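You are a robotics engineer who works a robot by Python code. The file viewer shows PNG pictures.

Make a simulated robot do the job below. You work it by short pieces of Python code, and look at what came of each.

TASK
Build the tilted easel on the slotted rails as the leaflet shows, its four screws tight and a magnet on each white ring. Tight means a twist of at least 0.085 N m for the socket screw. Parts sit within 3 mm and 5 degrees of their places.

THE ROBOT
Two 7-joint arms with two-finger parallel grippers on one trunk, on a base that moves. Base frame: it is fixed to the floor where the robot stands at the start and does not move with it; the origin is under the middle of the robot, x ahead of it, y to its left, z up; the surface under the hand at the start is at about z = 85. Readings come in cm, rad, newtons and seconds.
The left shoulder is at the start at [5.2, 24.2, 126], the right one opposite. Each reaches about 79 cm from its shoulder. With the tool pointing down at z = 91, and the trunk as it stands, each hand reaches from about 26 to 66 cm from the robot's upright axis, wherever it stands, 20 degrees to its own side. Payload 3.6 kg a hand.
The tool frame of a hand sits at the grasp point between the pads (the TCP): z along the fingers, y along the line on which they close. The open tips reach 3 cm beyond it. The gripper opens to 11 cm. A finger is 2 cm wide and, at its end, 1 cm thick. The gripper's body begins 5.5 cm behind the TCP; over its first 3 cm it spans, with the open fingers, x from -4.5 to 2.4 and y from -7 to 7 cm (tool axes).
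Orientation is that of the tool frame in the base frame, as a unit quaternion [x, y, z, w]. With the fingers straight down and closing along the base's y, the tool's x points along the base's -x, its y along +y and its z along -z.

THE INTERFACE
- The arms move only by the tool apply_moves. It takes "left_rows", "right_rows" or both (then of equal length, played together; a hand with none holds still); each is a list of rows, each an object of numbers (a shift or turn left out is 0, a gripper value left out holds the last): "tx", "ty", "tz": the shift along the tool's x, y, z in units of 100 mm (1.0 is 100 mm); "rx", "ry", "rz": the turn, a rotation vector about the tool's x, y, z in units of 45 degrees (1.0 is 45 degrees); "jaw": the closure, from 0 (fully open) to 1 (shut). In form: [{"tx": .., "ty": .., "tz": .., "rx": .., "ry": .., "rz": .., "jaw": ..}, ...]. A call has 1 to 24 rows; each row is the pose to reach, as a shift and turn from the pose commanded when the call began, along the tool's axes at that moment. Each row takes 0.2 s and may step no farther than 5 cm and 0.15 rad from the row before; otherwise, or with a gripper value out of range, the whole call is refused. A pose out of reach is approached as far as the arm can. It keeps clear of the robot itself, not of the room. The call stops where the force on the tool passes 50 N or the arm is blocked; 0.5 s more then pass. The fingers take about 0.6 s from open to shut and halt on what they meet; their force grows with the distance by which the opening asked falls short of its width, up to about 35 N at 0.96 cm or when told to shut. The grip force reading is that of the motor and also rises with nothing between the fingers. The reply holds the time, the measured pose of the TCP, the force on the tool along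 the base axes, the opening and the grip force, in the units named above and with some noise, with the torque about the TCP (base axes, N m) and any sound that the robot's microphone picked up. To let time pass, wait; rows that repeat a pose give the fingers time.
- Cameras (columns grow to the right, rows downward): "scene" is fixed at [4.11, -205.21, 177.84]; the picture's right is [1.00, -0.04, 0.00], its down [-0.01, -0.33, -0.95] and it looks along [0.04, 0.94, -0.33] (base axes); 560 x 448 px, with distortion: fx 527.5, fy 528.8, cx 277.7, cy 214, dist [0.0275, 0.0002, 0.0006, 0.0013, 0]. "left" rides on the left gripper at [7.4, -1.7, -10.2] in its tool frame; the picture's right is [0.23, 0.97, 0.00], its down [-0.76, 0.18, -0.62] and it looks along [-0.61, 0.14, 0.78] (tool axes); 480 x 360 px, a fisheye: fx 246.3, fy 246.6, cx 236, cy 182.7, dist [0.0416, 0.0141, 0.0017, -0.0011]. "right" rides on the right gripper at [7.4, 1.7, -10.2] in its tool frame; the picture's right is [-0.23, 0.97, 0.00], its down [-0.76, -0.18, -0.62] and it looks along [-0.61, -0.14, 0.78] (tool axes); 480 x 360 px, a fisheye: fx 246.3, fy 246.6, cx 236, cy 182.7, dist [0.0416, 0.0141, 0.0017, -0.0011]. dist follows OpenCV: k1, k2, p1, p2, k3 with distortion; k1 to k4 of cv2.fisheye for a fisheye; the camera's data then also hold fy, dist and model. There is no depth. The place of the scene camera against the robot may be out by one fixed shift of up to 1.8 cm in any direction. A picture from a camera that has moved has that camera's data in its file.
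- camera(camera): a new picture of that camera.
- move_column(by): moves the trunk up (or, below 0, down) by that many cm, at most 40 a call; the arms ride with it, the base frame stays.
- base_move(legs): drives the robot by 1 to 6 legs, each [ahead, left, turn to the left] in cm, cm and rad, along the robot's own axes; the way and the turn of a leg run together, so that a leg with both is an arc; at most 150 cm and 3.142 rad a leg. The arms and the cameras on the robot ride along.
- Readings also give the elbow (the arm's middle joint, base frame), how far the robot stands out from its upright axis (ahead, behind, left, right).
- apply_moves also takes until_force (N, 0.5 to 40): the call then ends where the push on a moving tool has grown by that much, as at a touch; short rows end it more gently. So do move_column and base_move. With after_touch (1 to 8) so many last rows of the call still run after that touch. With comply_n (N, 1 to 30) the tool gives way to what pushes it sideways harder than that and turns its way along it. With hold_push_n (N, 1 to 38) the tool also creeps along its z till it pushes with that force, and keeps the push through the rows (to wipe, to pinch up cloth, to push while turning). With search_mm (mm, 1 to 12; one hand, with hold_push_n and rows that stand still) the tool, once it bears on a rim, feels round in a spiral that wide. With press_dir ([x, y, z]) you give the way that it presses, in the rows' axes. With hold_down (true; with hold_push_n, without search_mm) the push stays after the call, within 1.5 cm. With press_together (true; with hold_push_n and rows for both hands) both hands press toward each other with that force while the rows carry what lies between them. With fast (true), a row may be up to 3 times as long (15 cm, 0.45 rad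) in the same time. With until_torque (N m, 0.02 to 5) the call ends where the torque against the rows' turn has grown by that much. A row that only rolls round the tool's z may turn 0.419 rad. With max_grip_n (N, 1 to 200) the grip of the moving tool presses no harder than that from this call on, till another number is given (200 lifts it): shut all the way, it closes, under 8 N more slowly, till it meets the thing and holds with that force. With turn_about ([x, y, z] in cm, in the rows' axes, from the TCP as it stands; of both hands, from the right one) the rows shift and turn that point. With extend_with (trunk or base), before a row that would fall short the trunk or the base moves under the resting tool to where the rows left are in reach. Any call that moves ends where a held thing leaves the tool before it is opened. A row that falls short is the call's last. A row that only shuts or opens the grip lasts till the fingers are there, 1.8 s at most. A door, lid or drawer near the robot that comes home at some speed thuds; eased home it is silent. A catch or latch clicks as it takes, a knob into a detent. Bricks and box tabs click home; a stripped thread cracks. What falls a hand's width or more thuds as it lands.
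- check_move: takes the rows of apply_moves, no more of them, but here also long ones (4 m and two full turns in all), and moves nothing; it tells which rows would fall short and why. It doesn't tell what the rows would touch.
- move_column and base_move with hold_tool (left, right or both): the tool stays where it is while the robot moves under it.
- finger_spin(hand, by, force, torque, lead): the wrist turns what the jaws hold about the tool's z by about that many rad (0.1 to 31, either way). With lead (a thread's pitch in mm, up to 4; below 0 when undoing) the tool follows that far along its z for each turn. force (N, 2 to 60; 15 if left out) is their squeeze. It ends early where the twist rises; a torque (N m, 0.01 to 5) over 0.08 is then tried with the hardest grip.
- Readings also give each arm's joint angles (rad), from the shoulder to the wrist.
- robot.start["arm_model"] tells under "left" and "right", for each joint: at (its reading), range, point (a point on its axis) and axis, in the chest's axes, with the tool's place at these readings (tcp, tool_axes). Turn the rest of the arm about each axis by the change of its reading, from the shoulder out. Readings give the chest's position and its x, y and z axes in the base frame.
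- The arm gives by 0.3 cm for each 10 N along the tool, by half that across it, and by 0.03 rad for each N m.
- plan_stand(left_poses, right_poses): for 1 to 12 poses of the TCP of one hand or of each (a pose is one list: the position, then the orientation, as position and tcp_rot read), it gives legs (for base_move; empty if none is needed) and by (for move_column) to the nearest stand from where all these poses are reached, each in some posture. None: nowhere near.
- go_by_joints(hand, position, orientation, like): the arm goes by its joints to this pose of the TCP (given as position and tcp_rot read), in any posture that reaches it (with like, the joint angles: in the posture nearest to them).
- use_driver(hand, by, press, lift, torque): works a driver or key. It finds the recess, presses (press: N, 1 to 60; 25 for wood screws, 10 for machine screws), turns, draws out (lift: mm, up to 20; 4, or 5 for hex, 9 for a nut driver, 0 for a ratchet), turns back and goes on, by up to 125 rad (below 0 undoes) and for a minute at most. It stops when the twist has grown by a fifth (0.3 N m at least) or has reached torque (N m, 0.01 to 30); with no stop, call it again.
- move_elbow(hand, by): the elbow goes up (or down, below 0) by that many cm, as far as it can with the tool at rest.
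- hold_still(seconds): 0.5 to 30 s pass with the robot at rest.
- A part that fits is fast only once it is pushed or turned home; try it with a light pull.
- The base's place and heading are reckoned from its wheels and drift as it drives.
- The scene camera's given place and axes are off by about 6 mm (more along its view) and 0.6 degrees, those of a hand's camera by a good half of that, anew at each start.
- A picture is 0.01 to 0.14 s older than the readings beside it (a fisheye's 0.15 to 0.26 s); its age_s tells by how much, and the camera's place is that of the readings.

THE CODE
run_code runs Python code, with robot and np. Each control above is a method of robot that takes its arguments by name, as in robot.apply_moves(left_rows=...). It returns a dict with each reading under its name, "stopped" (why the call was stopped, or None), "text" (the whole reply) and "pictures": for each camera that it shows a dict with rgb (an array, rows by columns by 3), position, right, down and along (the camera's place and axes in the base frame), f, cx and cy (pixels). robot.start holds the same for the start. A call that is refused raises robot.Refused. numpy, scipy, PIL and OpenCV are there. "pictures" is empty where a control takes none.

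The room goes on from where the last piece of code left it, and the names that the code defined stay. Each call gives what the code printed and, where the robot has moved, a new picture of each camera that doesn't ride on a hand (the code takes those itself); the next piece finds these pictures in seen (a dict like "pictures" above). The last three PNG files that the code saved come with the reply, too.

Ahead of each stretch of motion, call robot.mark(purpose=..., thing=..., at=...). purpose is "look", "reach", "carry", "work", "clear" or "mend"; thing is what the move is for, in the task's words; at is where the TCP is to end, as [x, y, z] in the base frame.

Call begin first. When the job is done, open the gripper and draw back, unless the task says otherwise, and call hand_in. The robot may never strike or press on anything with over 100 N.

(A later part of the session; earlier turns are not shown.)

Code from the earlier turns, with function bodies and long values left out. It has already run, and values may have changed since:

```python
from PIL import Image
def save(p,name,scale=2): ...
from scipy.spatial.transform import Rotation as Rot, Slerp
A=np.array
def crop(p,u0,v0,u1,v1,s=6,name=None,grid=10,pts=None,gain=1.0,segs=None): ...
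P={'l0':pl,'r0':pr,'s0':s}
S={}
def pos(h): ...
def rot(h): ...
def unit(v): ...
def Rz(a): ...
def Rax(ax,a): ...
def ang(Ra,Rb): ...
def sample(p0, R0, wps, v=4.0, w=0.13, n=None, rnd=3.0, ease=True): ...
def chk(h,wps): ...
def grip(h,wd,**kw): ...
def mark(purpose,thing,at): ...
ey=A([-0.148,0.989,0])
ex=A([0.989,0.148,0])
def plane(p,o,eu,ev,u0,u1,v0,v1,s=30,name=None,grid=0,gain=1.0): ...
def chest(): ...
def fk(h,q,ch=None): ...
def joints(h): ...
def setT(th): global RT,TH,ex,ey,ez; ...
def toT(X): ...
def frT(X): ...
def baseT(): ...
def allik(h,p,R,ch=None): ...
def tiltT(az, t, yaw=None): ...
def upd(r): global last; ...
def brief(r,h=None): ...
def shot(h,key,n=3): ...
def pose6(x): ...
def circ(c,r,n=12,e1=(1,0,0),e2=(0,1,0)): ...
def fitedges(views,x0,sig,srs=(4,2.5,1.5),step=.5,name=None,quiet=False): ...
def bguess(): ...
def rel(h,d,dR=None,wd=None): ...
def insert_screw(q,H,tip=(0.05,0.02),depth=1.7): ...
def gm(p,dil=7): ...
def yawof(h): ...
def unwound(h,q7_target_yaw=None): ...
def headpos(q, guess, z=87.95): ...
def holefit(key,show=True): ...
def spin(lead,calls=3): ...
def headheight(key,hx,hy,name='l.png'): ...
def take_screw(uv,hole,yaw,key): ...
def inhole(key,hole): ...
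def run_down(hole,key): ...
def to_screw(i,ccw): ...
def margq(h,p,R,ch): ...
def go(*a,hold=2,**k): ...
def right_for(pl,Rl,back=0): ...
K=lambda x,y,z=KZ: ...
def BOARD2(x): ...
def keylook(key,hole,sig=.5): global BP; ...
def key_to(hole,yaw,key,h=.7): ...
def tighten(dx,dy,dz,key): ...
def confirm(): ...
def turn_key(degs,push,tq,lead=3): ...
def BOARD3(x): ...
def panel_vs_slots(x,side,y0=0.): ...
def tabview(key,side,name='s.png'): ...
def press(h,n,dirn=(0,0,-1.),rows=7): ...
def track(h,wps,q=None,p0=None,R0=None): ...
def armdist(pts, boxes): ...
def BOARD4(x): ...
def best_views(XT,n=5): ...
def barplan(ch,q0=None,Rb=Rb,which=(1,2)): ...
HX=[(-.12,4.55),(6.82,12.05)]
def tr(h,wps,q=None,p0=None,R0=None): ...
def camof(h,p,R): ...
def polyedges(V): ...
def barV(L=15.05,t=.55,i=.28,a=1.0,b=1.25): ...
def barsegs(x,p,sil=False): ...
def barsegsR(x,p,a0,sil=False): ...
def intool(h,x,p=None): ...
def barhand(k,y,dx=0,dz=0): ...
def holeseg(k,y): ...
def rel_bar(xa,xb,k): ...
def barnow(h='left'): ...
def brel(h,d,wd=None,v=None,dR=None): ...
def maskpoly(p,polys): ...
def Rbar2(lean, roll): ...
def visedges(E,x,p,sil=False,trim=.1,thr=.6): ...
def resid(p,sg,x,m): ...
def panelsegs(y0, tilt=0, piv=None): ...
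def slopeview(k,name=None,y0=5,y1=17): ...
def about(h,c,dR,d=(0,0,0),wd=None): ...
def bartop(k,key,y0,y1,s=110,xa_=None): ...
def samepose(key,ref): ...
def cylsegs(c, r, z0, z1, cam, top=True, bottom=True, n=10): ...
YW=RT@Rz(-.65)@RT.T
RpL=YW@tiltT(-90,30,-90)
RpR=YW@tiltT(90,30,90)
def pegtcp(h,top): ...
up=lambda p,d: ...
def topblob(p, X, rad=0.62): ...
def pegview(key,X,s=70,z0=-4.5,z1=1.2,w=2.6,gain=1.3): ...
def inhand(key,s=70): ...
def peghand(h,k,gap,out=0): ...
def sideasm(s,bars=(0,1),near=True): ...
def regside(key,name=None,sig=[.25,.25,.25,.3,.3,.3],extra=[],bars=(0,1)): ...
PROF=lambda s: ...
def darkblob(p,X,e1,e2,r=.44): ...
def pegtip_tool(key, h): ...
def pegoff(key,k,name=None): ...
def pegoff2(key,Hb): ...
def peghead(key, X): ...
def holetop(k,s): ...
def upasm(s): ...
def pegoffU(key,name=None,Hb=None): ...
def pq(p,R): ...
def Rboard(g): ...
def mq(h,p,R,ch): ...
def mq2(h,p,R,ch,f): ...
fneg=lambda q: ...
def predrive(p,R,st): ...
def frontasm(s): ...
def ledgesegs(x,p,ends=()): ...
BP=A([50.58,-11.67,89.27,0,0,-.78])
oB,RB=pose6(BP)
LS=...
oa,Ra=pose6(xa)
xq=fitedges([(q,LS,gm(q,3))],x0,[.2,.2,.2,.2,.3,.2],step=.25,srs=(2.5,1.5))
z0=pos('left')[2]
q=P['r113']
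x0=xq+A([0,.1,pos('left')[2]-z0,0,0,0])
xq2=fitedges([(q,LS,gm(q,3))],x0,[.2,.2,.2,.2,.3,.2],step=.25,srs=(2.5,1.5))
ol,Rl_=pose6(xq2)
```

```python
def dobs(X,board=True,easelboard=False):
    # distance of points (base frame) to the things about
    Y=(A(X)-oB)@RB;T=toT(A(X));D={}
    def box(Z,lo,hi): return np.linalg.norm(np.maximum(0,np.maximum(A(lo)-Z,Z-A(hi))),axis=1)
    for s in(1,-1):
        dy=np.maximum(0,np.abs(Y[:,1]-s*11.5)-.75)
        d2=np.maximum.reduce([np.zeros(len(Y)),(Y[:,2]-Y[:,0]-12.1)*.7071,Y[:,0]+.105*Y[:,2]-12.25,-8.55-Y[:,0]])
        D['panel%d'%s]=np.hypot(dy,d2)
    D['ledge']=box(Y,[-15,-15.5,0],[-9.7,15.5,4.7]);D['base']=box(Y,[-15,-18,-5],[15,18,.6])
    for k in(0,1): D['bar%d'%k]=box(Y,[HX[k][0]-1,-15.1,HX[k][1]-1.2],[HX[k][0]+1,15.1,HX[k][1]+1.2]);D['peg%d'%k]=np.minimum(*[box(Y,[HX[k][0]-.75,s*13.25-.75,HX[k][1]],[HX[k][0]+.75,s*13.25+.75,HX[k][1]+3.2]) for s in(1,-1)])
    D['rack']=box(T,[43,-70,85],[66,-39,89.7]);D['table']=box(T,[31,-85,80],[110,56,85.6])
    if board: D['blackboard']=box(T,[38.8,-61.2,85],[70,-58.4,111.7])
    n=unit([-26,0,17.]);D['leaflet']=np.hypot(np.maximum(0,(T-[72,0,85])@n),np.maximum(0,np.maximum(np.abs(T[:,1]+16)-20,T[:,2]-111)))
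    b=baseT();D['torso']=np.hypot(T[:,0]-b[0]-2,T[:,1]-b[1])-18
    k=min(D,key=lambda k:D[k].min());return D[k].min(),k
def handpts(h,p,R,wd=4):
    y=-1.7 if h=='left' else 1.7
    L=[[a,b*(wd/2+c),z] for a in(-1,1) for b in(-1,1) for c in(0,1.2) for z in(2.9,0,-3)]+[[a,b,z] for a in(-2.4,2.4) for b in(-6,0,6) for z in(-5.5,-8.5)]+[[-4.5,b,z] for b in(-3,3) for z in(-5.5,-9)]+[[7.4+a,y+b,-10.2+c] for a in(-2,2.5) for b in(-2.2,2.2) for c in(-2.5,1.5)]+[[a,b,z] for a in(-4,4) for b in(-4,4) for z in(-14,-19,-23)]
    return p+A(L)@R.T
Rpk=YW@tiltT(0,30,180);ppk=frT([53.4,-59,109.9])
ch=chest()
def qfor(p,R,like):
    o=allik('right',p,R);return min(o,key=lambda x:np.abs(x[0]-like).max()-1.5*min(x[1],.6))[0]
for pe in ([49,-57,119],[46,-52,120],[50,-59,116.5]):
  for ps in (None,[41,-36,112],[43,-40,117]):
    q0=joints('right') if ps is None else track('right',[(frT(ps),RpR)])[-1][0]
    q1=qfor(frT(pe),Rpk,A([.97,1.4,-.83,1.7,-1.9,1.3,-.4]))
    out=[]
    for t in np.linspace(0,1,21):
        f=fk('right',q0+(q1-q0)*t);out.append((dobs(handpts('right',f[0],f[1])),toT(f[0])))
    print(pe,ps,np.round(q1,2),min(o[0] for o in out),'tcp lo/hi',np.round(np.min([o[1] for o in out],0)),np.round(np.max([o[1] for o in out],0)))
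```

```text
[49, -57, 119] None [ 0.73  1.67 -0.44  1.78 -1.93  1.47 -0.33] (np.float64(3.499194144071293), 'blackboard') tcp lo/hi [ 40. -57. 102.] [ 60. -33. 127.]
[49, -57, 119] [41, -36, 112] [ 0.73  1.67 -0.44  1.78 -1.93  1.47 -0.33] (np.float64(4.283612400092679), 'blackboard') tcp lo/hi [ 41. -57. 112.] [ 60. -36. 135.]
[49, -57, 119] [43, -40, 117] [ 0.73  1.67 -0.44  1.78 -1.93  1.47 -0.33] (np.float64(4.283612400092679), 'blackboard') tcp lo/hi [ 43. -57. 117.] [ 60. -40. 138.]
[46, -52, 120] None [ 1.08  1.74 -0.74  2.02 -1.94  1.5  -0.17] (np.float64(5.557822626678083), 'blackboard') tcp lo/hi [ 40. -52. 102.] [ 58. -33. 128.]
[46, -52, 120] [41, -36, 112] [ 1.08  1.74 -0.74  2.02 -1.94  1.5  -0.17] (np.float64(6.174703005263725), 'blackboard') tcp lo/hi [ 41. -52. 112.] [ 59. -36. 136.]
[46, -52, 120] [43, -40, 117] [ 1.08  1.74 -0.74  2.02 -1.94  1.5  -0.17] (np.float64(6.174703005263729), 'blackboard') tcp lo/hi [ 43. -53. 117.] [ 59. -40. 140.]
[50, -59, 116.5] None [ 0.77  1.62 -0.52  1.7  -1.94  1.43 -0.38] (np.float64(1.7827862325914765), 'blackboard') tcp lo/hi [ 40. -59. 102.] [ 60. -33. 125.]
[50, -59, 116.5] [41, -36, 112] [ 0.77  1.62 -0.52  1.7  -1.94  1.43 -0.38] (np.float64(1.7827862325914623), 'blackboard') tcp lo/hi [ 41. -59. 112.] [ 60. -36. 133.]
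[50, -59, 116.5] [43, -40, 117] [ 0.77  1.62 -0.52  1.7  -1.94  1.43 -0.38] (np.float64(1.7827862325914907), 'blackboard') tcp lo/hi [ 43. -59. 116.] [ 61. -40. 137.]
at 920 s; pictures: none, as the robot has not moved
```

```python
s2=np.sqrt(.5)
FB0=(frT([54.4,-59.6,85.65]),YW@RT@np.c_[[-1,0,0],[0,0,1],[0,1,0]])
FB1=(oB+RB@A([-8.55,0,3.55]),RB@np.c_[[0,-1,0],[s2,0,s2],[-s2,0,s2]])
kb=(Rpk.T@(FB0[0]-ppk),Rpk.T@FB0[1])   # board in the tool
def boardhand(o,R): Rt=R@kb[1].T;return o-Rt@kb[0],Rt
GP=A([[x,y,z] for x in np.linspace(-15.5,15.5,32) for y in np.linspace(0,26,14) for z in(0,1.2)]+[[s*10+a,y,-1.5] for s in(1,-1) for a in(-.5,.5) for y in np.linspace(5.5,20,8)])
def bpose(T_,yaw,tilt):
    R=YW@RT@Rz(yaw)@Rax([1,0,0],tilt)@RT.T@YW.T@Rpk;return frT(T_),R
def carrycheck(w,q0,p0,R0,show=False):
    o=track('right',w,q0,p0,R0);sm=sample(p0,R0,w,v=3,w=.1,ease=False);rng=A(robot.start['arm_model']['right']['range'])
    for i,((q,pts,e),(p,R,_)) in enumerate(zip(o,sm)):
        X=p+(kb[0]+GP@kb[1].T)@R.T
        if show: print(np.round(toT(p)),np.round(q,2),'e%.1f'%e,'m%.2f'%min((q-rng[:,0]).min(),(rng[:,1]-q).min()),'board %.1f %s'%dobs(X,False),'hand %.1f %s'%dobs(handpts('right',p,R,1.2),False),np.round(toT(pts[3])))
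    return o
pf,Rf_=boardhand(*FB1);print(toT(pf),np.degrees(ang(Rf_,bpose([0,0,0],90,45)[1])))
nrm=FB1[1][:,2];upv=FB1[1][:,1]
w=[(ppk+[0,0,6],Rpk),bpose([51,-52,119],25,12),bpose([50,-42,120],60,33),bpose([52,-30,118],86,45),(pf+nrm*5+upv*1.5,Rf_),(pf+nrm*2.5+upv*.6,Rf_),(pf,Rf_)]
q0=qfor(ppk,Rpk,A([.8,1.5,-.6,1.6,-1.95,1.4,-.4]))
o=carrycheck(w,q0,ppk,Rpk,True)
```

```text
[ 58.747 -12.788 110.384] 0.12999999999998618
[ 53. -59. 113.] [ 1.01  1.48 -0.78  1.6  -2.04  1.41 -0.38] e0.0 m0.82 board 0.0 rack hand 20.2 rack [ 15. -56. 125.]
[ 53. -59. 116.] [ 1.08  1.46 -0.75  1.59 -2.09  1.54 -0.43] e0.0 m0.77 board 1.9 rack hand 23.1 rack [ 16. -56. 125.]
[ 53. -58. 117.] [ 1.09  1.46 -0.74  1.59 -2.02  1.58 -0.52] e0.0 m0.84 board 2.5 rack hand 23.7 rack [ 16. -56. 126.]
[ 52. -56. 117.] [ 1.1   1.46 -0.73  1.59 -1.96  1.63 -0.61] e0.0 m0.90 board 3.1 rack hand 24.3 rack [ 16. -56. 126.]
[ 52. -55. 118.] [ 1.11  1.46 -0.73  1.58 -1.91  1.68 -0.71] e0.0 m0.93 board 3.8 rack hand 24.9 rack [ 16. -56. 126.]
[ 51. -53. 118.] [ 1.13  1.45 -0.72  1.58 -1.86  1.74 -0.8 ] e0.0 m0.94 board 4.6 rack hand 25.4 rack [ 16. -56. 126.]
[ 51. -52. 119.] [ 1.15  1.43 -0.72  1.57 -1.83  1.82 -0.88] e0.0 m0.95 board 5.5 rack hand 26.0 rack [ 17. -56. 126.]
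[ 51. -50. 119.] [ 1.18  1.39 -0.74  1.54 -1.84  1.92 -0.97] e0.0 m0.94 board 5.7 rack hand 25.6 panel-1 [ 18. -56. 125.]
[ 51. -49. 119.] [ 1.22  1.35 -0.76  1.51 -1.86  2.02 -1.06] e0.0 m0.84 board 6.2 rack hand 24.5 panel-1 [ 19. -56. 125.]
[ 51. -48. 119.] [ 1.26  1.3  -0.79  1.48 -1.87  2.12 -1.14] e0.0 m0.74 board 4.5 bar1 hand 23.4 panel-1 [ 20. -56. 125.]
[ 50. -46. 120.] [ 1.3   1.26 -0.82  1.45 -1.89  2.22 -1.23] e0.0 m0.65 board 2.1 bar1 hand 22.5 panel-1 [ 22. -55. 124.]
[ 50. -45. 120.] [ 1.33  1.22 -0.86  1.42 -1.9   2.31 -1.31] e0.0 m0.56 board 1.1 peg0 hand 21.6 panel-1 [ 23. -55. 124.]
[ 50. -44. 120.] [ 1.37  1.19 -0.91  1.39 -1.91  2.39 -1.39] e0.0 m0.47 board 0.0 panel-1 hand 20.6 panel-1 [ 24. -54. 124.]
[ 50. -42. 120.] [ 1.4   1.15 -0.96  1.37 -1.92  2.48 -1.48] e0.0 m0.39 board 0.8 panel-1 hand 19.4 panel-1 [ 25. -54. 125.]
[ 50. -40. 120.] [ 1.43  1.09 -1.02  1.35 -1.94  2.54 -1.54] e0.0 m0.32 board 3.0 panel-1 hand 17.2 panel-1 [ 27. -53. 124.]
[ 51. -37. 119.] [ 1.46  1.02 -1.07  1.34 -1.96  2.59 -1.59] e0.0 m0.27 board 4.5 panel-1 hand 15.0 panel-1 [ 29. -52. 124.]
[ 51. -35. 119.] [ 1.49  0.95 -1.14  1.31 -1.97  2.65 -1.66] e0.0 m0.21 board 5.7 panel-1 hand 13.0 panel-1 [ 31. -51. 125.]
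[ 52. -33. 118.] [ 1.53  0.88 -1.22  1.28 -1.98  2.7  -1.73] e0.0 m0.16 board 6.0 ledge hand 9.9 panel-1 [ 33. -49. 125.]
[ 52. -30. 118.] [ 1.56  0.8  -1.3   1.24 -1.99  2.76 -1.81] e0.0 m0.11 board 6.4 ledge hand 7.3 panel-1 [ 35. -48. 125.]
[ 53. -28. 118.] [ 1.53  0.73 -1.25  1.23 -1.98  2.72 -1.75] e0.0 m0.14 board 6.0 ledge hand 5.8 panel-1 [ 36. -46. 124.]
[ 53. -25. 117.] [ 1.49  0.66 -1.2   1.22 -1.98  2.68 -1.67] e0.0 m0.18 board 5.5 ledge hand 3.6 panel-1 [ 37. -44. 123.]
[ 54. -22. 117.] [ 1.47  0.58 -1.16  1.2  -1.99  2.64 -1.61] e0.0 m0.22 board 5.1 ledge hand 2.6 panel-1 [ 39. -42. 123.]
[ 55. -19. 116.] [ 1.45  0.5  -1.14  1.17 -2.    2.61 -1.56] e0.0 m0.25 board 4.6 ledge hand 1.5 panel-1 [ 40. -40. 122.]
[ 55. -16. 116.] [ 1.45  0.42 -1.13  1.12 -2.01  2.58 -1.53] e0.0 m0.28 board 4.1 ledge hand 2.3 panel-1 [ 41. -38. 122.]
[ 56. -13. 115.] [ 1.45  0.34 -1.13  1.05 -2.02  2.56 -1.51] e0.0 m0.31 board 3.6 ledge hand 2.9 panel-1 [ 42. -36. 122.]
[ 57. -13. 113.] [ 1.44  0.29 -1.17  0.95 -2.03  2.54 -1.58] e0.0 m0.32 board 1.4 panel1 hand 3.2 panel-1 [ 42. -34. 121.]
[ 59. -13. 110.] [ 1.46  0.22 -1.25  0.79 -2.04  2.54 -1.71] e0.0 m0.32 board 0.0 panel1 hand 3.7 panel-1 [ 43. -32. 121.]
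at 920 s; pictures: none, as the robot has not moved
```

```python
from scipy.optimize import minimize
rngR=A(robot.start['arm_model']['right']['range'])
GP2=A([[x,y,z] for x in np.linspace(-15.5,15.5,22) for y in (0,4,9,13,17,22,26) for z in(0,)]+[[x,0,1.2] for x in np.linspace(-15.5,15.5,22)]+[[s*10,y,-1.5] for s in(1,-1) for y in np.linspace(5.5,20,5)])
def mkpath(x): return [(ppk+[0,0,5.5],Rpk),bpose(x[0:3],x[3],x[4]),bpose(x[5:8],x[8],x[9]),bpose(x[10:13],x[13],x[14]),(pf+nrm*4.5+upv*1.5,Rf_)]
def wristm(p,R):
    o=[x for x in allik('right',p,R) if x[0][5]>0 and x[0][4]<0 and x[0][2]<0 and 112<x[2][2]<130]
    return max([min(x[1],x[0][3]-.4) for x in o],default=-.3)
def pcost(x,show=False):
    w=mkpath(x);sm=sample(w[0][0],w[0][1],w[1:],v=5,w=.17,ease=False);c=0;L=0;pp=w[0][0];Rp_=w[0][1]
    for i,(p,R,_) in enumerate(sm):
        db=dobs(p+(kb[0]+GP2@kb[1].T)@R.T,False);dh=dobs(handpts('right',p,R,1.2),False);m=wristm(p,R)
        c+=max(0,3.2-db[0])**2+max(0,3.0-dh[0])**2+40*max(0,.4-m)**2;L+=np.linalg.norm(p-pp)+15*ang(R,Rp_);pp,Rp_=p,R
        if show: print(np.round(toT(p)),'m%.2f'%m,'board %.1f %s'%db,'hand %.1f %s'%dh)
    return c+.05*L
import time
x=A([50,-54,118,25,15, 48,-44,121,60,35, 51,-25,119.5,82,42.]);best=pcost(x);t0=time.time();rs=np.random.RandomState(0);sd=np.tile([1.5,2.5,1.2,5,3.],3);n=0
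while time.time()-t0<40:
    y=x+rs.randn(15)*sd*(rs.rand(15)<.35)*rs.choice([1,.4]);c=pcost(y);n+=1
    if c<best: x,best=y,c
print(n,best,np.round(x,1));pcost(x,True);xpath=x
```

```text
34 4.793288532933068 [ 49.8 -53.8 118.4  19.9  20.8  46.9 -47.9 122.3  54.8  32.   50.8 -21.5 120.3  78.9  39. ]
[ 52. -57. 116.] m0.90 board 2.3 rack hand 23.5 rack
[ 51. -56. 117.] m0.99 board 3.7 rack hand 24.3 rack
[ 50. -54. 118.] m1.03 board 5.7 rack hand 25.2 rack
[ 49. -52. 119.] m0.90 board 7.0 rack hand 26.2 rack
[ 48. -51. 120.] m0.74 board 5.7 bar1 hand 27.1 rack
[ 48. -49. 121.] m0.55 board 4.7 peg0 hand 26.9 panel-1
[ 47. -48. 122.] m0.36 board 4.3 panel-1 hand 26.2 panel-1
[ 48. -43. 122.] m0.46 board 3.6 panel-1 hand 21.9 panel-1
[ 48. -38. 122.] m0.55 board 5.8 panel-1 hand 17.8 panel-1
[ 49. -33. 121.] m0.62 board 6.9 panel-1 hand 14.3 panel-1
[ 50. -29. 121.] m0.80 board 7.1 ledge hand 11.9 panel-1
[ 50. -24. 120.] m0.84 board 7.0 ledge hand 8.9 panel-1
[ 52. -20. 119.] m0.82 board 6.3 ledge hand 6.3 panel-1
[ 54. -16. 117.] m0.82 board 4.6 ledge hand 2.9 panel-1
[ 57. -13. 115.] m0.61 board 3.1 panel1 hand 3.0 panel-1
at 920 s; pictures: none, as the robot has not moved
```

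```python
mark('clear','ledge',frT([42,14,101.5]))
r=go(left=[brel('left',[0,0,.35],5.6)],hold=1,ease=False,quiet=True)
wL=[brel('left',[0,0,5.5],5.6,2.0),(frT([38.5,2,101.5]),YW@tiltT(-90,15,-90),6.5),(frT([42,14,101.5]),RpL,7)]
wR=[(frT([41,-37,108]),RpR,4.5),(frT([43,-40,117]),RpR,3.6)]
r=go(left=wL,right=wR,v=4,hold=0)
mark('reach','black board',ppk)
pe=frT([48.3,-57,120]);q1=qfor(pe,Rpk,A([.97,1.45,-.75,1.8,-1.95,1.5,-.35]));print(np.round(q1,2))
try:
    r=upd(robot.go_by_joints(hand='right',position=[float(a) for a in pe],orientation=[float(a) for a in Rot.from_matrix(Rpk).as_quat()],like=[float(a) for a in q1]));brief(r)
except robot.Refused as e: print('refused',e)
r=upd(robot.hold_still(seconds=.5))
shot('left','l114',5);shot('right','r114',5);save(P['l114'],'l.png');save(P['r114'],'r.png')
```

```text
t=923.9 stop=None
 l T[ 42.07  13.77 101.42] z=[-0.003 -0.501 -0.865] y=[ 1.    -0.01   0.002] F=[-0.1 -0.3  0.3] M=[-0.01  0.01  0.02] w=7.03 g=0.2 q=[ 0.28  0.78 -0.33  2.43  1.93 -2.01  0.17]
 r T[ 42.89 -39.94 117.09] z=[ 0.007  0.502 -0.865] y=[-1.     0.013 -0.   ] F=[0.2 0.4 0.6] M=[-0.06  0.   -0.03] w=3.55 g=0.0 q=[ 0.96  1.45 -0.59  1.92  2.76 -2.02 -0.44] 
  err left [ 0.07 -0.23 -0.08] 0.2 deg
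  err right [-0.11  0.06  0.09] 0.2 deg
[ 0.8   1.69 -0.48  1.79 -1.91  1.49 -0.34]
t=929.6 stop=None
 l T[ 42.05  13.82 101.41] z=[-0.003 -0.5   -0.866] y=[ 1.    -0.01   0.002] F=[-0.2  0.2  0.1] M=[ 0.01 -0.03  0.01] w=7.03 g=0.0 q=[ 0.27  0.78 -0.32  2.43  1.92 -2.01  0.17]
 r T[ 48.39 -57.06 120.04] z=[ 0.503 -0.008 -0.864] y=[-0.012 -1.     0.002] F=[0.9 0.  0.8] M=[ 0.01 -0.    0.  ] w=3.55 g=0.2 q=[ 0.78  1.7  -0.49  1.79 -1.89  1.46 -0.33]
at 930 s; pictures: scene, l.png, r.png
```

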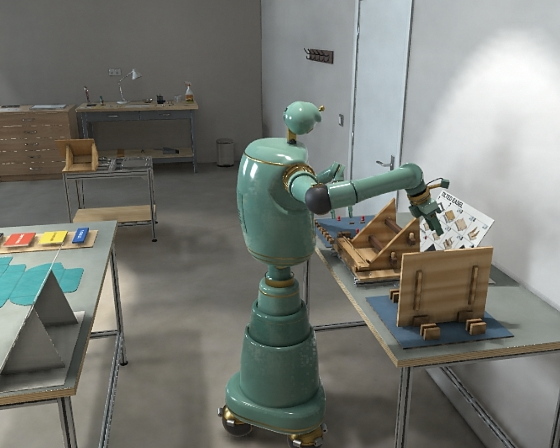

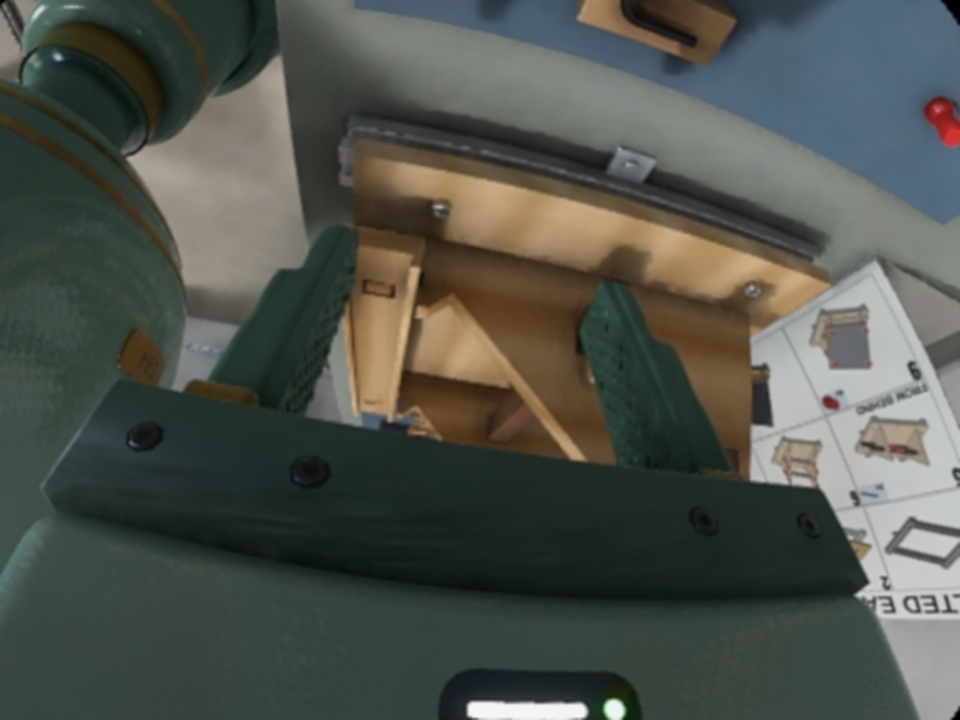

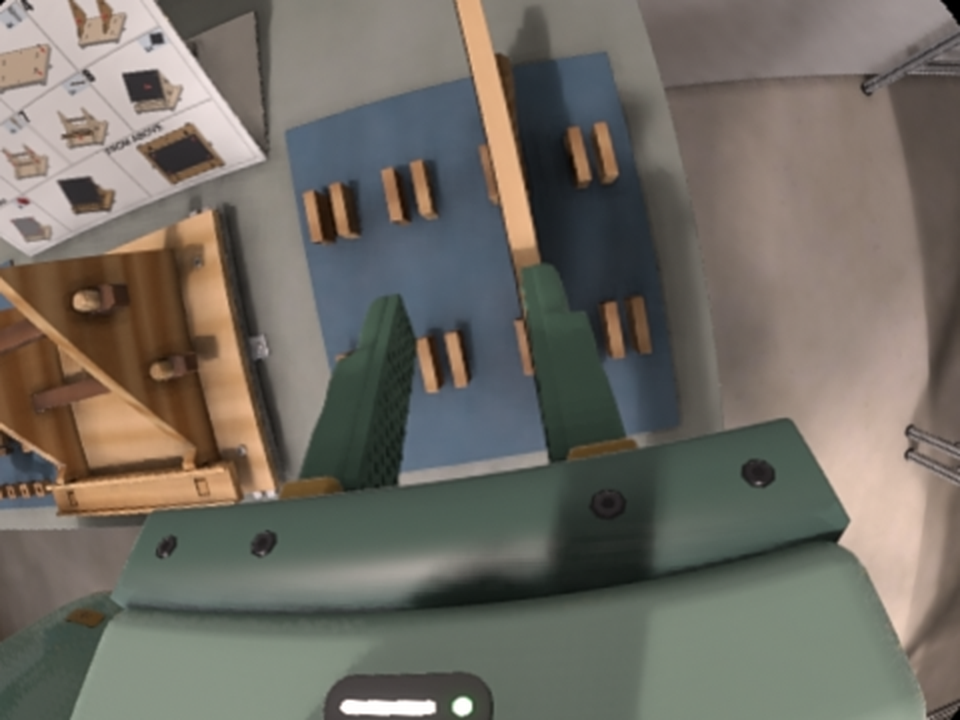

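```python
p=P['r114'];print(toT(A(p['position'])))
plane(p,frT([0,0,111.7]),ex,ey,38,72,-64,-54,40,'s.png',1)
seg=[([-5,.6,0],[12,.6,0]),([-5,-.6,0],[12,-.6,0])]
xt=fitedges([(p,seg,gm(p))],[54.4,-59.0,111.7,0,0,-.7],[.01,.6,.2,.01,.01,1],srs=(6,3,1.5))
q=P['s4']
plane(q,frT([0,-59.6,0]),ex,ez,35,75,83,115,30,'l.png',1)
```

```text
[ 49.875 -58.994 132.641]
fit [ 54.4  -59.17 111.54   0.     0.    -1.07] sd [0.01 0.02 0.19 0.01 0.01 0.25] n 53 med 0.54
at 930 s; pictures: s.png, l.png
```

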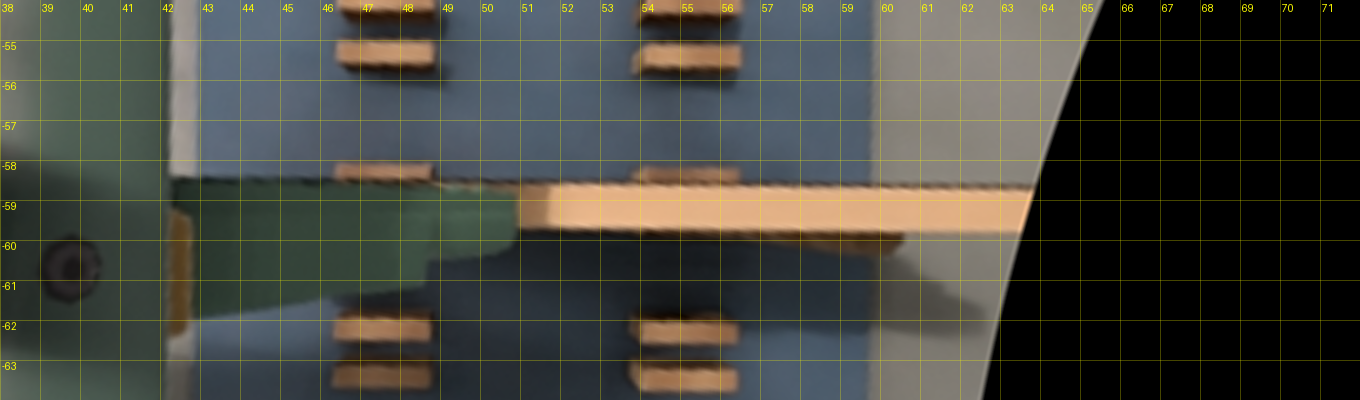

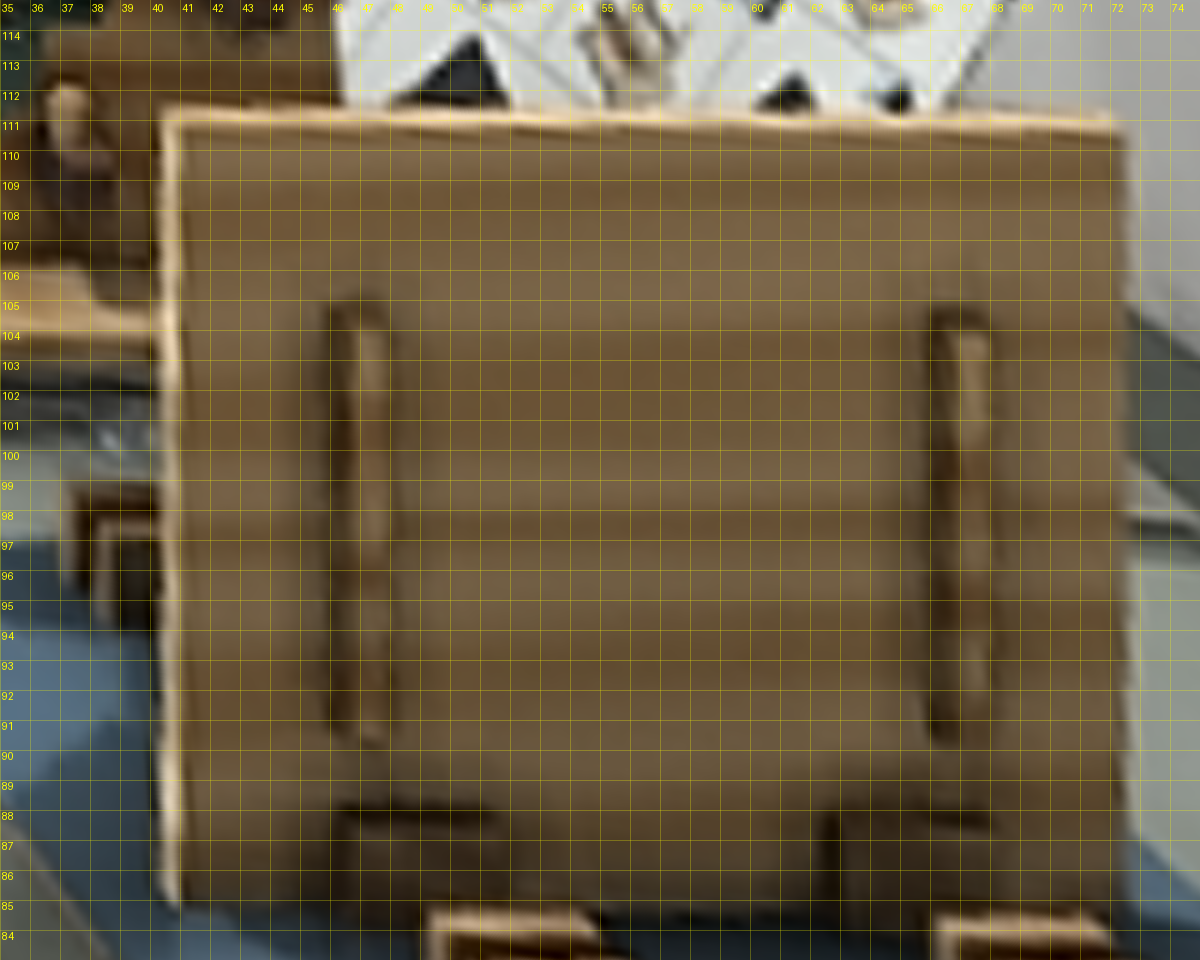

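```python
Y9=RT@Rz(-.9)@RT.T
Rpk=Y9@tiltT(0,30,180);ppk=frT([52.85,-59.22,109.95])
FB0=(frT([52.85,-59.77,85.6]),Y9@RT@np.c_[[-1,0,0],[0,0,1],[0,1,0]])
kb=(Rpk.T@(FB0[0]-ppk),Rpk.T@FB0[1]);pf,Rf_=boardhand(*FB1);print(toT(pf))
def bpose(T_,yaw,tilt): return frT(T_),Y9@RT@Rz(yaw)@Rax([1,0,0],tilt)@RT.T@Y9.T@Rpk
x=xpath.copy();x[[1,6,11]]+=[0,0,.8]
w=[(ppk-Rpk[:,2]*5,Rpk),(ppk,Rpk)]+mkpath(x)+[(pf,Rf_)]
chk('right',w);pcost(x,True)
r=go(right=[(ppk-Rpk[:,2]*6,Rpk,3.2,2.5),(ppk-Rpk[:,2]*3,Rpk,3.0,1.5),(ppk,Rpk,2.6,1.0)],hold=2,until_force=7,ease=False)
shot('right','r115',4);save(P['r115'],'r.png')
p=P['r115'];xt=fitedges([(p,[([0,.62,0],[6,.62,0]),([0,-.62,0],[6,-.62,0])],gm(p))],[52.85,-59.15,111.6,0,0,-.9],[.01,.4,.2,.01,.01,.5],srs=(5,3,1.5))
print(np.round(intool('right',xt,p)[0],2))
```

```text
[ 58.858 -11.791 110.427]
right 12 rows: every row is in reach
[ 52. -57. 116.] m0.90 board 2.3 rack hand 23.5 rack
[ 51. -56. 117.] m0.98 board 3.7 rack hand 24.4 rack
[ 50. -54. 118.] m1.03 board 5.7 rack hand 25.2 rack
[ 49. -52. 119.] m0.90 board 7.0 rack hand 26.2 rack
[ 48. -51. 120.] m0.73 board 6.4 bar1 hand 27.2 rack
[ 48. -49. 121.] m0.55 board 5.1 peg0 hand 26.9 panel-1
[ 47. -47. 122.] m0.39 board 4.8 panel-1 hand 25.8 panel-1
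[ 48. -42. 122.] m0.49 board 4.0 panel-1 hand 21.4 panel-1
[ 48. -38. 122.] m0.57 board 6.0 panel-1 hand 17.4 panel-1
[ 49. -33. 121.] m0.65 board 7.0 ledge hand 14.0 panel-1
[ 50. -28. 121.] m0.83 board 7.0 ledge hand 11.8 panel-1
[ 50. -23. 120.] m0.87 board 7.0 ledge hand 8.7 panel-1
[ 52. -19. 119.] m0.85 board 6.2 ledge hand 6.4 panel-1
[ 54. -15. 117.] m0.85 board 4.6 ledge hand 3.0 panel-1
[ 57. -12. 115.] m0.59 board 3.1 panel1 hand 3.7 panel-1
t=935.5 stop=None
 r T[ 52.76 -59.13 109.83] z=[ 0.497 -0.008 -0.868] y=[-0.018 -1.    -0.002] F=[0.6 1.2 0. ] M=[-0.02 -0.04  0.01] w=2.58 g=0.0 q=[ 0.71  1.5  -0.58  1.63 -2.01  1.3  -0.33] 
  err right [-0.09  0.09 -0.12] 0.3 deg
fit [ 52.85 -59.09 111.48  -0.     0.    -0.66] sd [0.01 0.03 0.19 0.01 0.01 0.33] n 22 med 0.33
[ 0.89 -0.05 -1.39]
at 936 s; pictures: scene, r.png
```

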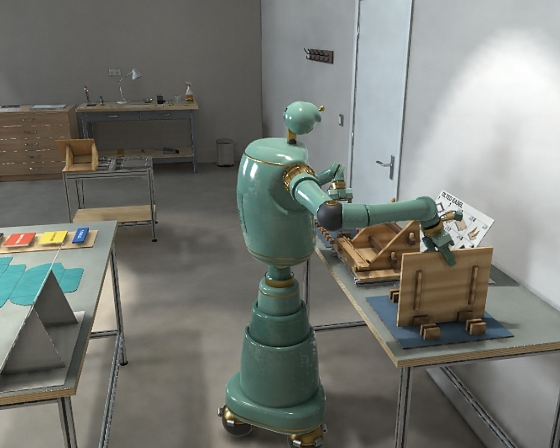

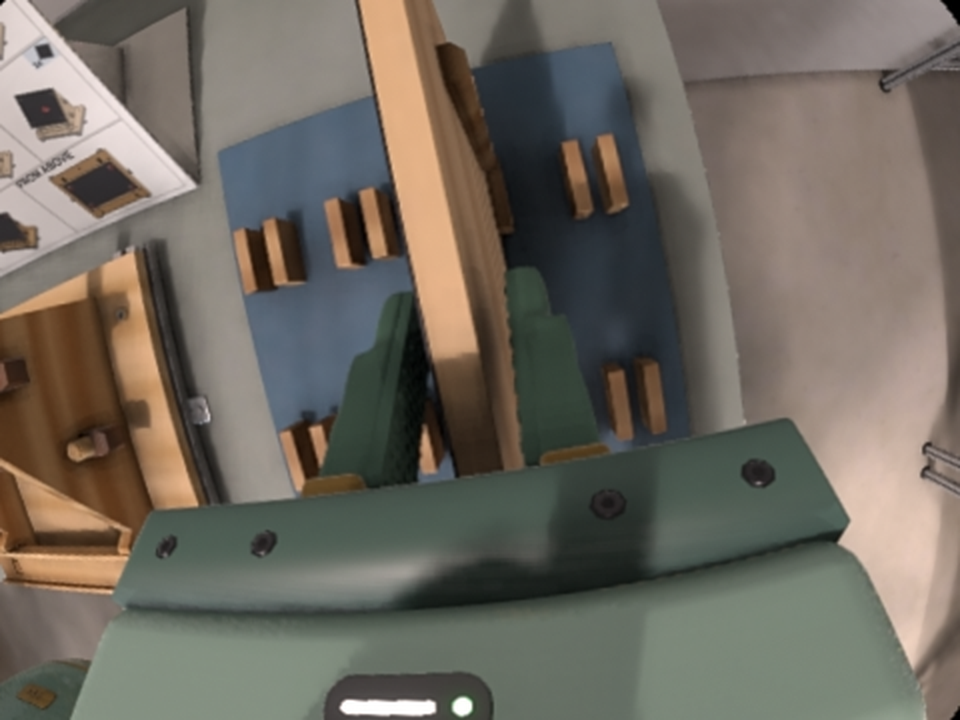

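```python
r=grip('right',0)
shot('right','r116',4)
ppk=pos('right');Rpk_=rot('right')
mark('carry','black board',pf)
r=go(right=[rel('right',[0,0,1.2])+(.8,),rel('right',[0,0,5.7])+(1.6,)],hold=3,ease=False)
print(S['right_mean force'],S['right_torque'])
shot('right','r117',4)
W=Image.new('RGB',(1200,900));W.paste(crop(P['r116'],170,0,290,180,5,gain=1.3),(0,0));W.paste(crop(P['r117'],170,0,290,180,5,gain=1.3),(600,0));W.save('r.png')
```

```text
t=936.1 stop=None
 r T[ 52.74 -59.14 109.85] z=[ 0.497 -0.005 -0.868] y=[-0.013 -1.    -0.001] F=[0.9 0.4 0.1] M=[-0.03  0.06  0.17] w=1.21 g=35.1 q=[ 0.71  1.5  -0.58  1.63 -2.    1.29 -0.33] 
t=938.5 stop=None
 r T[ 52.81 -59.18 115.48] z=[ 0.493 -0.009 -0.87 ] y=[-0.02 -1.   -0.  ] F=[ -0.2  -0.4 -10.2] M=[0.02 0.01 0.  ] w=1.21 g=35.2 q=[ 0.85  1.47 -0.53  1.61 -2.11  1.55 -0.42] 
  err right [ 0.08 -0.04 -0.07] 0.5 deg
[-0.16, -0.12, -10.13] [0.02, 0.01, 0.0]
at 938 s; pictures: scene, r.png
```

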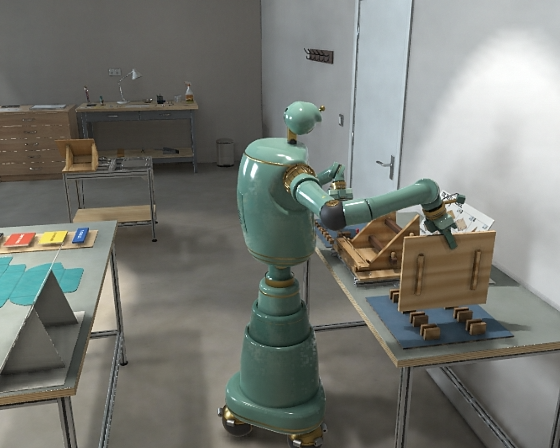

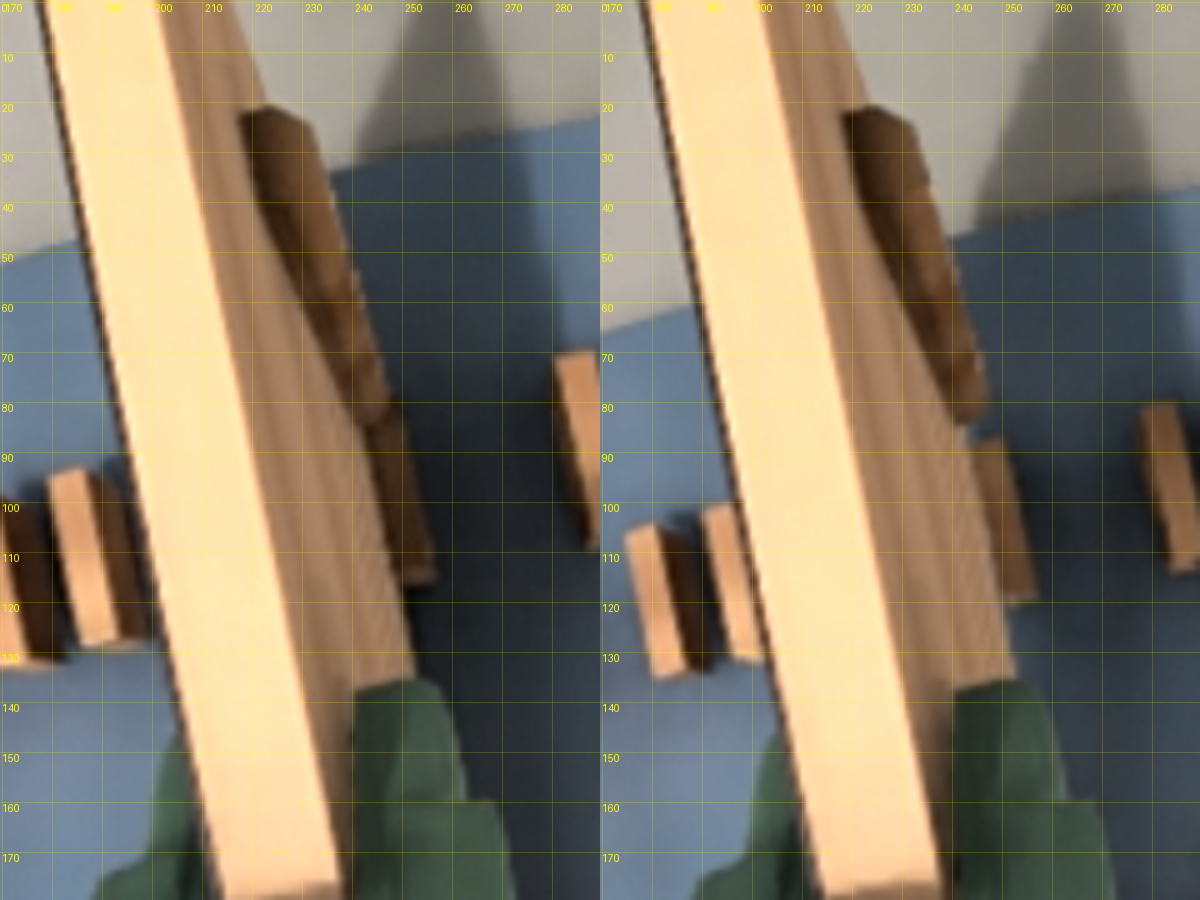

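```python
FB0=(frT([52.8,-59.72,85.6]),RT@Rz(-.75)@np.c_[[-1,0,0],[0,0,1],[0,1,0]])
kb=(Rpk_.T@(FB0[0]-ppk),Rpk_.T@FB0[1]);print(np.round(kb[0],2),np.round(kb[1],3))
pf,Rf_=boardhand(*FB1)
w=mkpath(x)[1:]
chk('right',w)
r=go(right=w,v=3.0,w=.085,hold=3)
print(S['right_mean force'],S['right_torque'])
shot('right','r118',5);shot('left','l118',5);save(P['r118'],'r.png');save(P['l118'],'l.png')
```

```text
[-11.99   0.6   21.08] [[-0.868  0.497 -0.   ]
 [-0.    -0.001 -1.   ]
 [-0.497 -0.868  0.001]]
right 9 rows: every row is in reach
t=946.0 stop=None
 r T[ 56.45 -11.79 114.46] z=[-0.61   0.506 -0.61 ] y=[ 0.704 -0.007 -0.71 ] F=[ -0.3  -0.6 -10.2] M=[-0.05 -0.81  0.  ] w=1.21 g=34.5 q=[ 1.45  0.3  -1.14  1.02 -2.    2.53 -1.5 ] 
  err right [-0.2   0.03 -0.15] 0.2 deg
[-0.05, 0.22, -10.35] [0.09, -0.81, 0.0]
at 946 s; pictures: scene, r.png, l.png
```

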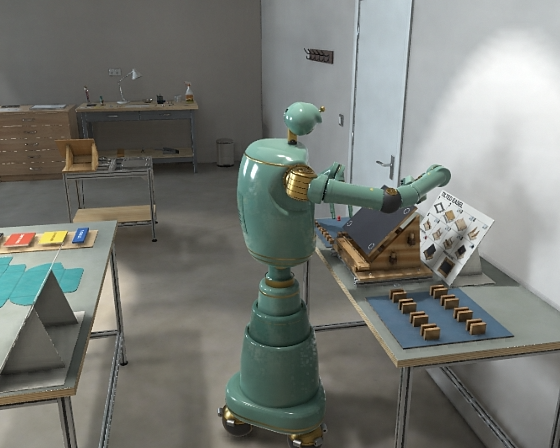

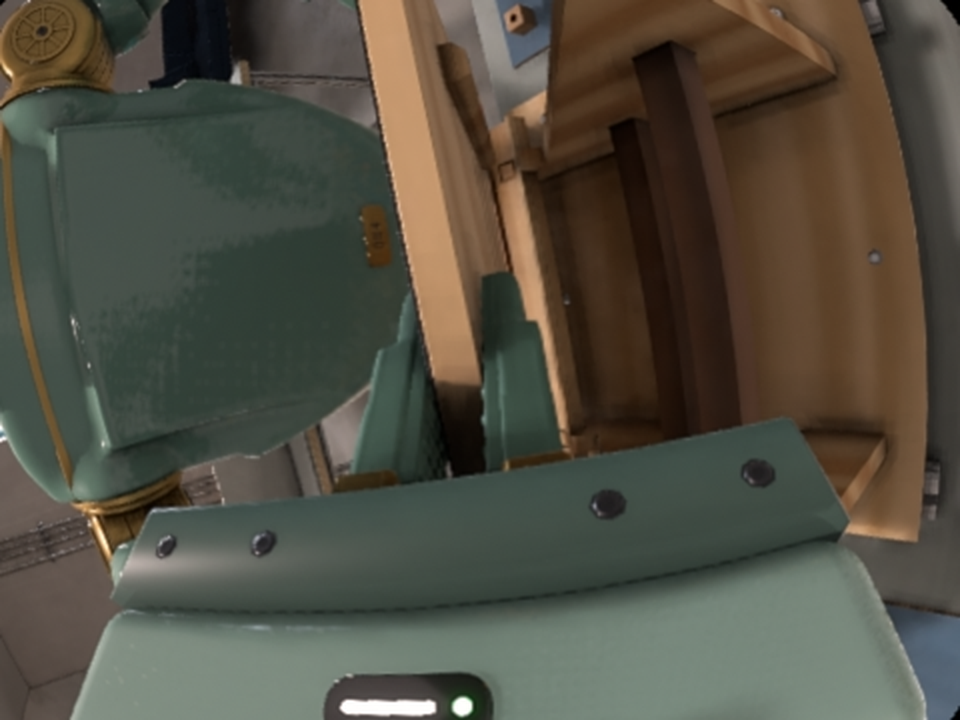

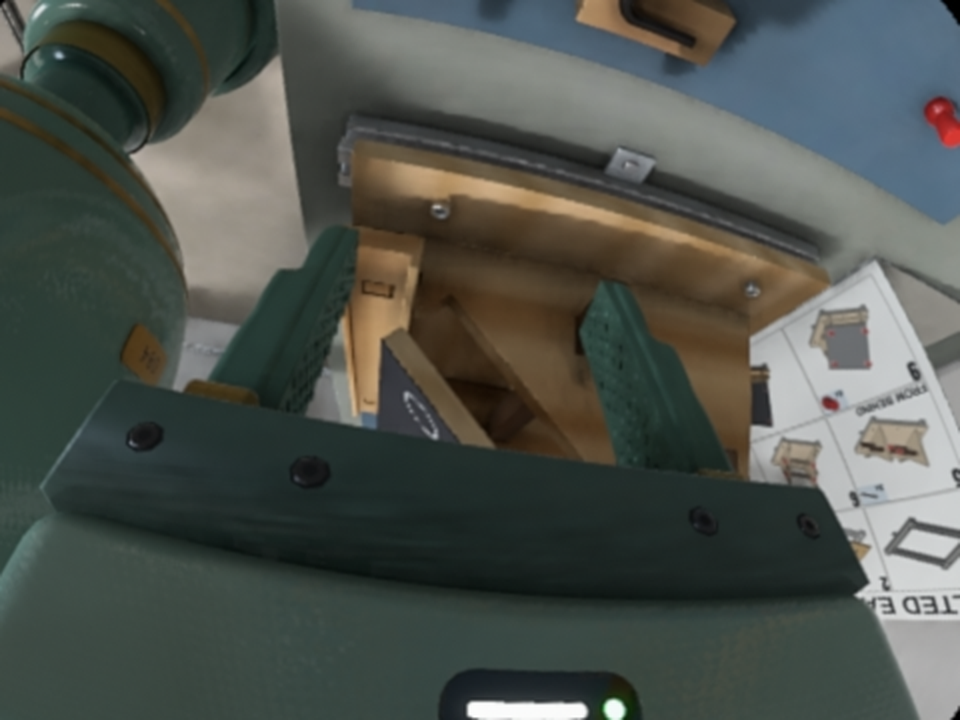

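```python
p=P['r118']
def barlines(k,y0,y1,edges): x,z=HX[k];return [([x+a,y0,z+b*1.19],[x+a,y1,z+b*1.19]) for a,b in edges]
ASM_B=[([15,-16,0],[15,16,0]),([8,-18,0],[14.5,-18,0]),([-7,10.75,5.1],[2,10.75,14.1]),([-6,10.75,0],[11.5,10.75,0]),([12.1,10.75,1.5],[11.4,10.75,8])]+circ([12.5,0,0],.43,8)+barlines(1,-4,10.3,[(-1,1),(1,-1)])+barlines(0,-5,10.3,[(-1,1)])+[([HX[1][0]-.8,10.75,HX[1][1]+1.25],[HX[1][0]+.8,10.75,HX[1][1]+1.25]),([HX[1][0]+1.03,10.75,HX[1][1]-1],[HX[1][0]+1.03,10.75,HX[1][1]+1]),([HX[0][0]-.8,10.75,HX[0][1]+1.25],[HX[0][0]+.8,10.75,HX[0][1]+1.25])]
xa=fitedges([(p,ASM_B,gm(p))],BP,[.3,.3,.3,.4,.4,.4],name='r.png')
def bnow(p): return p['tp']+p['tR']@kb[0],p['tR']@kb[1]
ims=[]
for k in('r117','r118'):
    o,R=bnow(P[k])
    for Y in(20,5.5): ims.append(plane(P[k],o+R[:,1]*Y,-R[:,0],R[:,2],7.5,13.5,-4.5,1.5,58,None,.5,1.5))
W=Image.new('RGB',(348*4,348))
for i,im in enumerate(ims): W.paste(im,(348*i,0))
W.save('s.png');crop(p,200,0,330,120,8,'l.png',gain=1.5)
```

```text
fit [ 50.52 -11.5   89.05  -0.05   0.1   -0.66] sd [0.02 0.03 0.06 0.2  0.12 0.11] n 189 med 0.20
at 946 s; pictures: r.png, s.png, l.png
```

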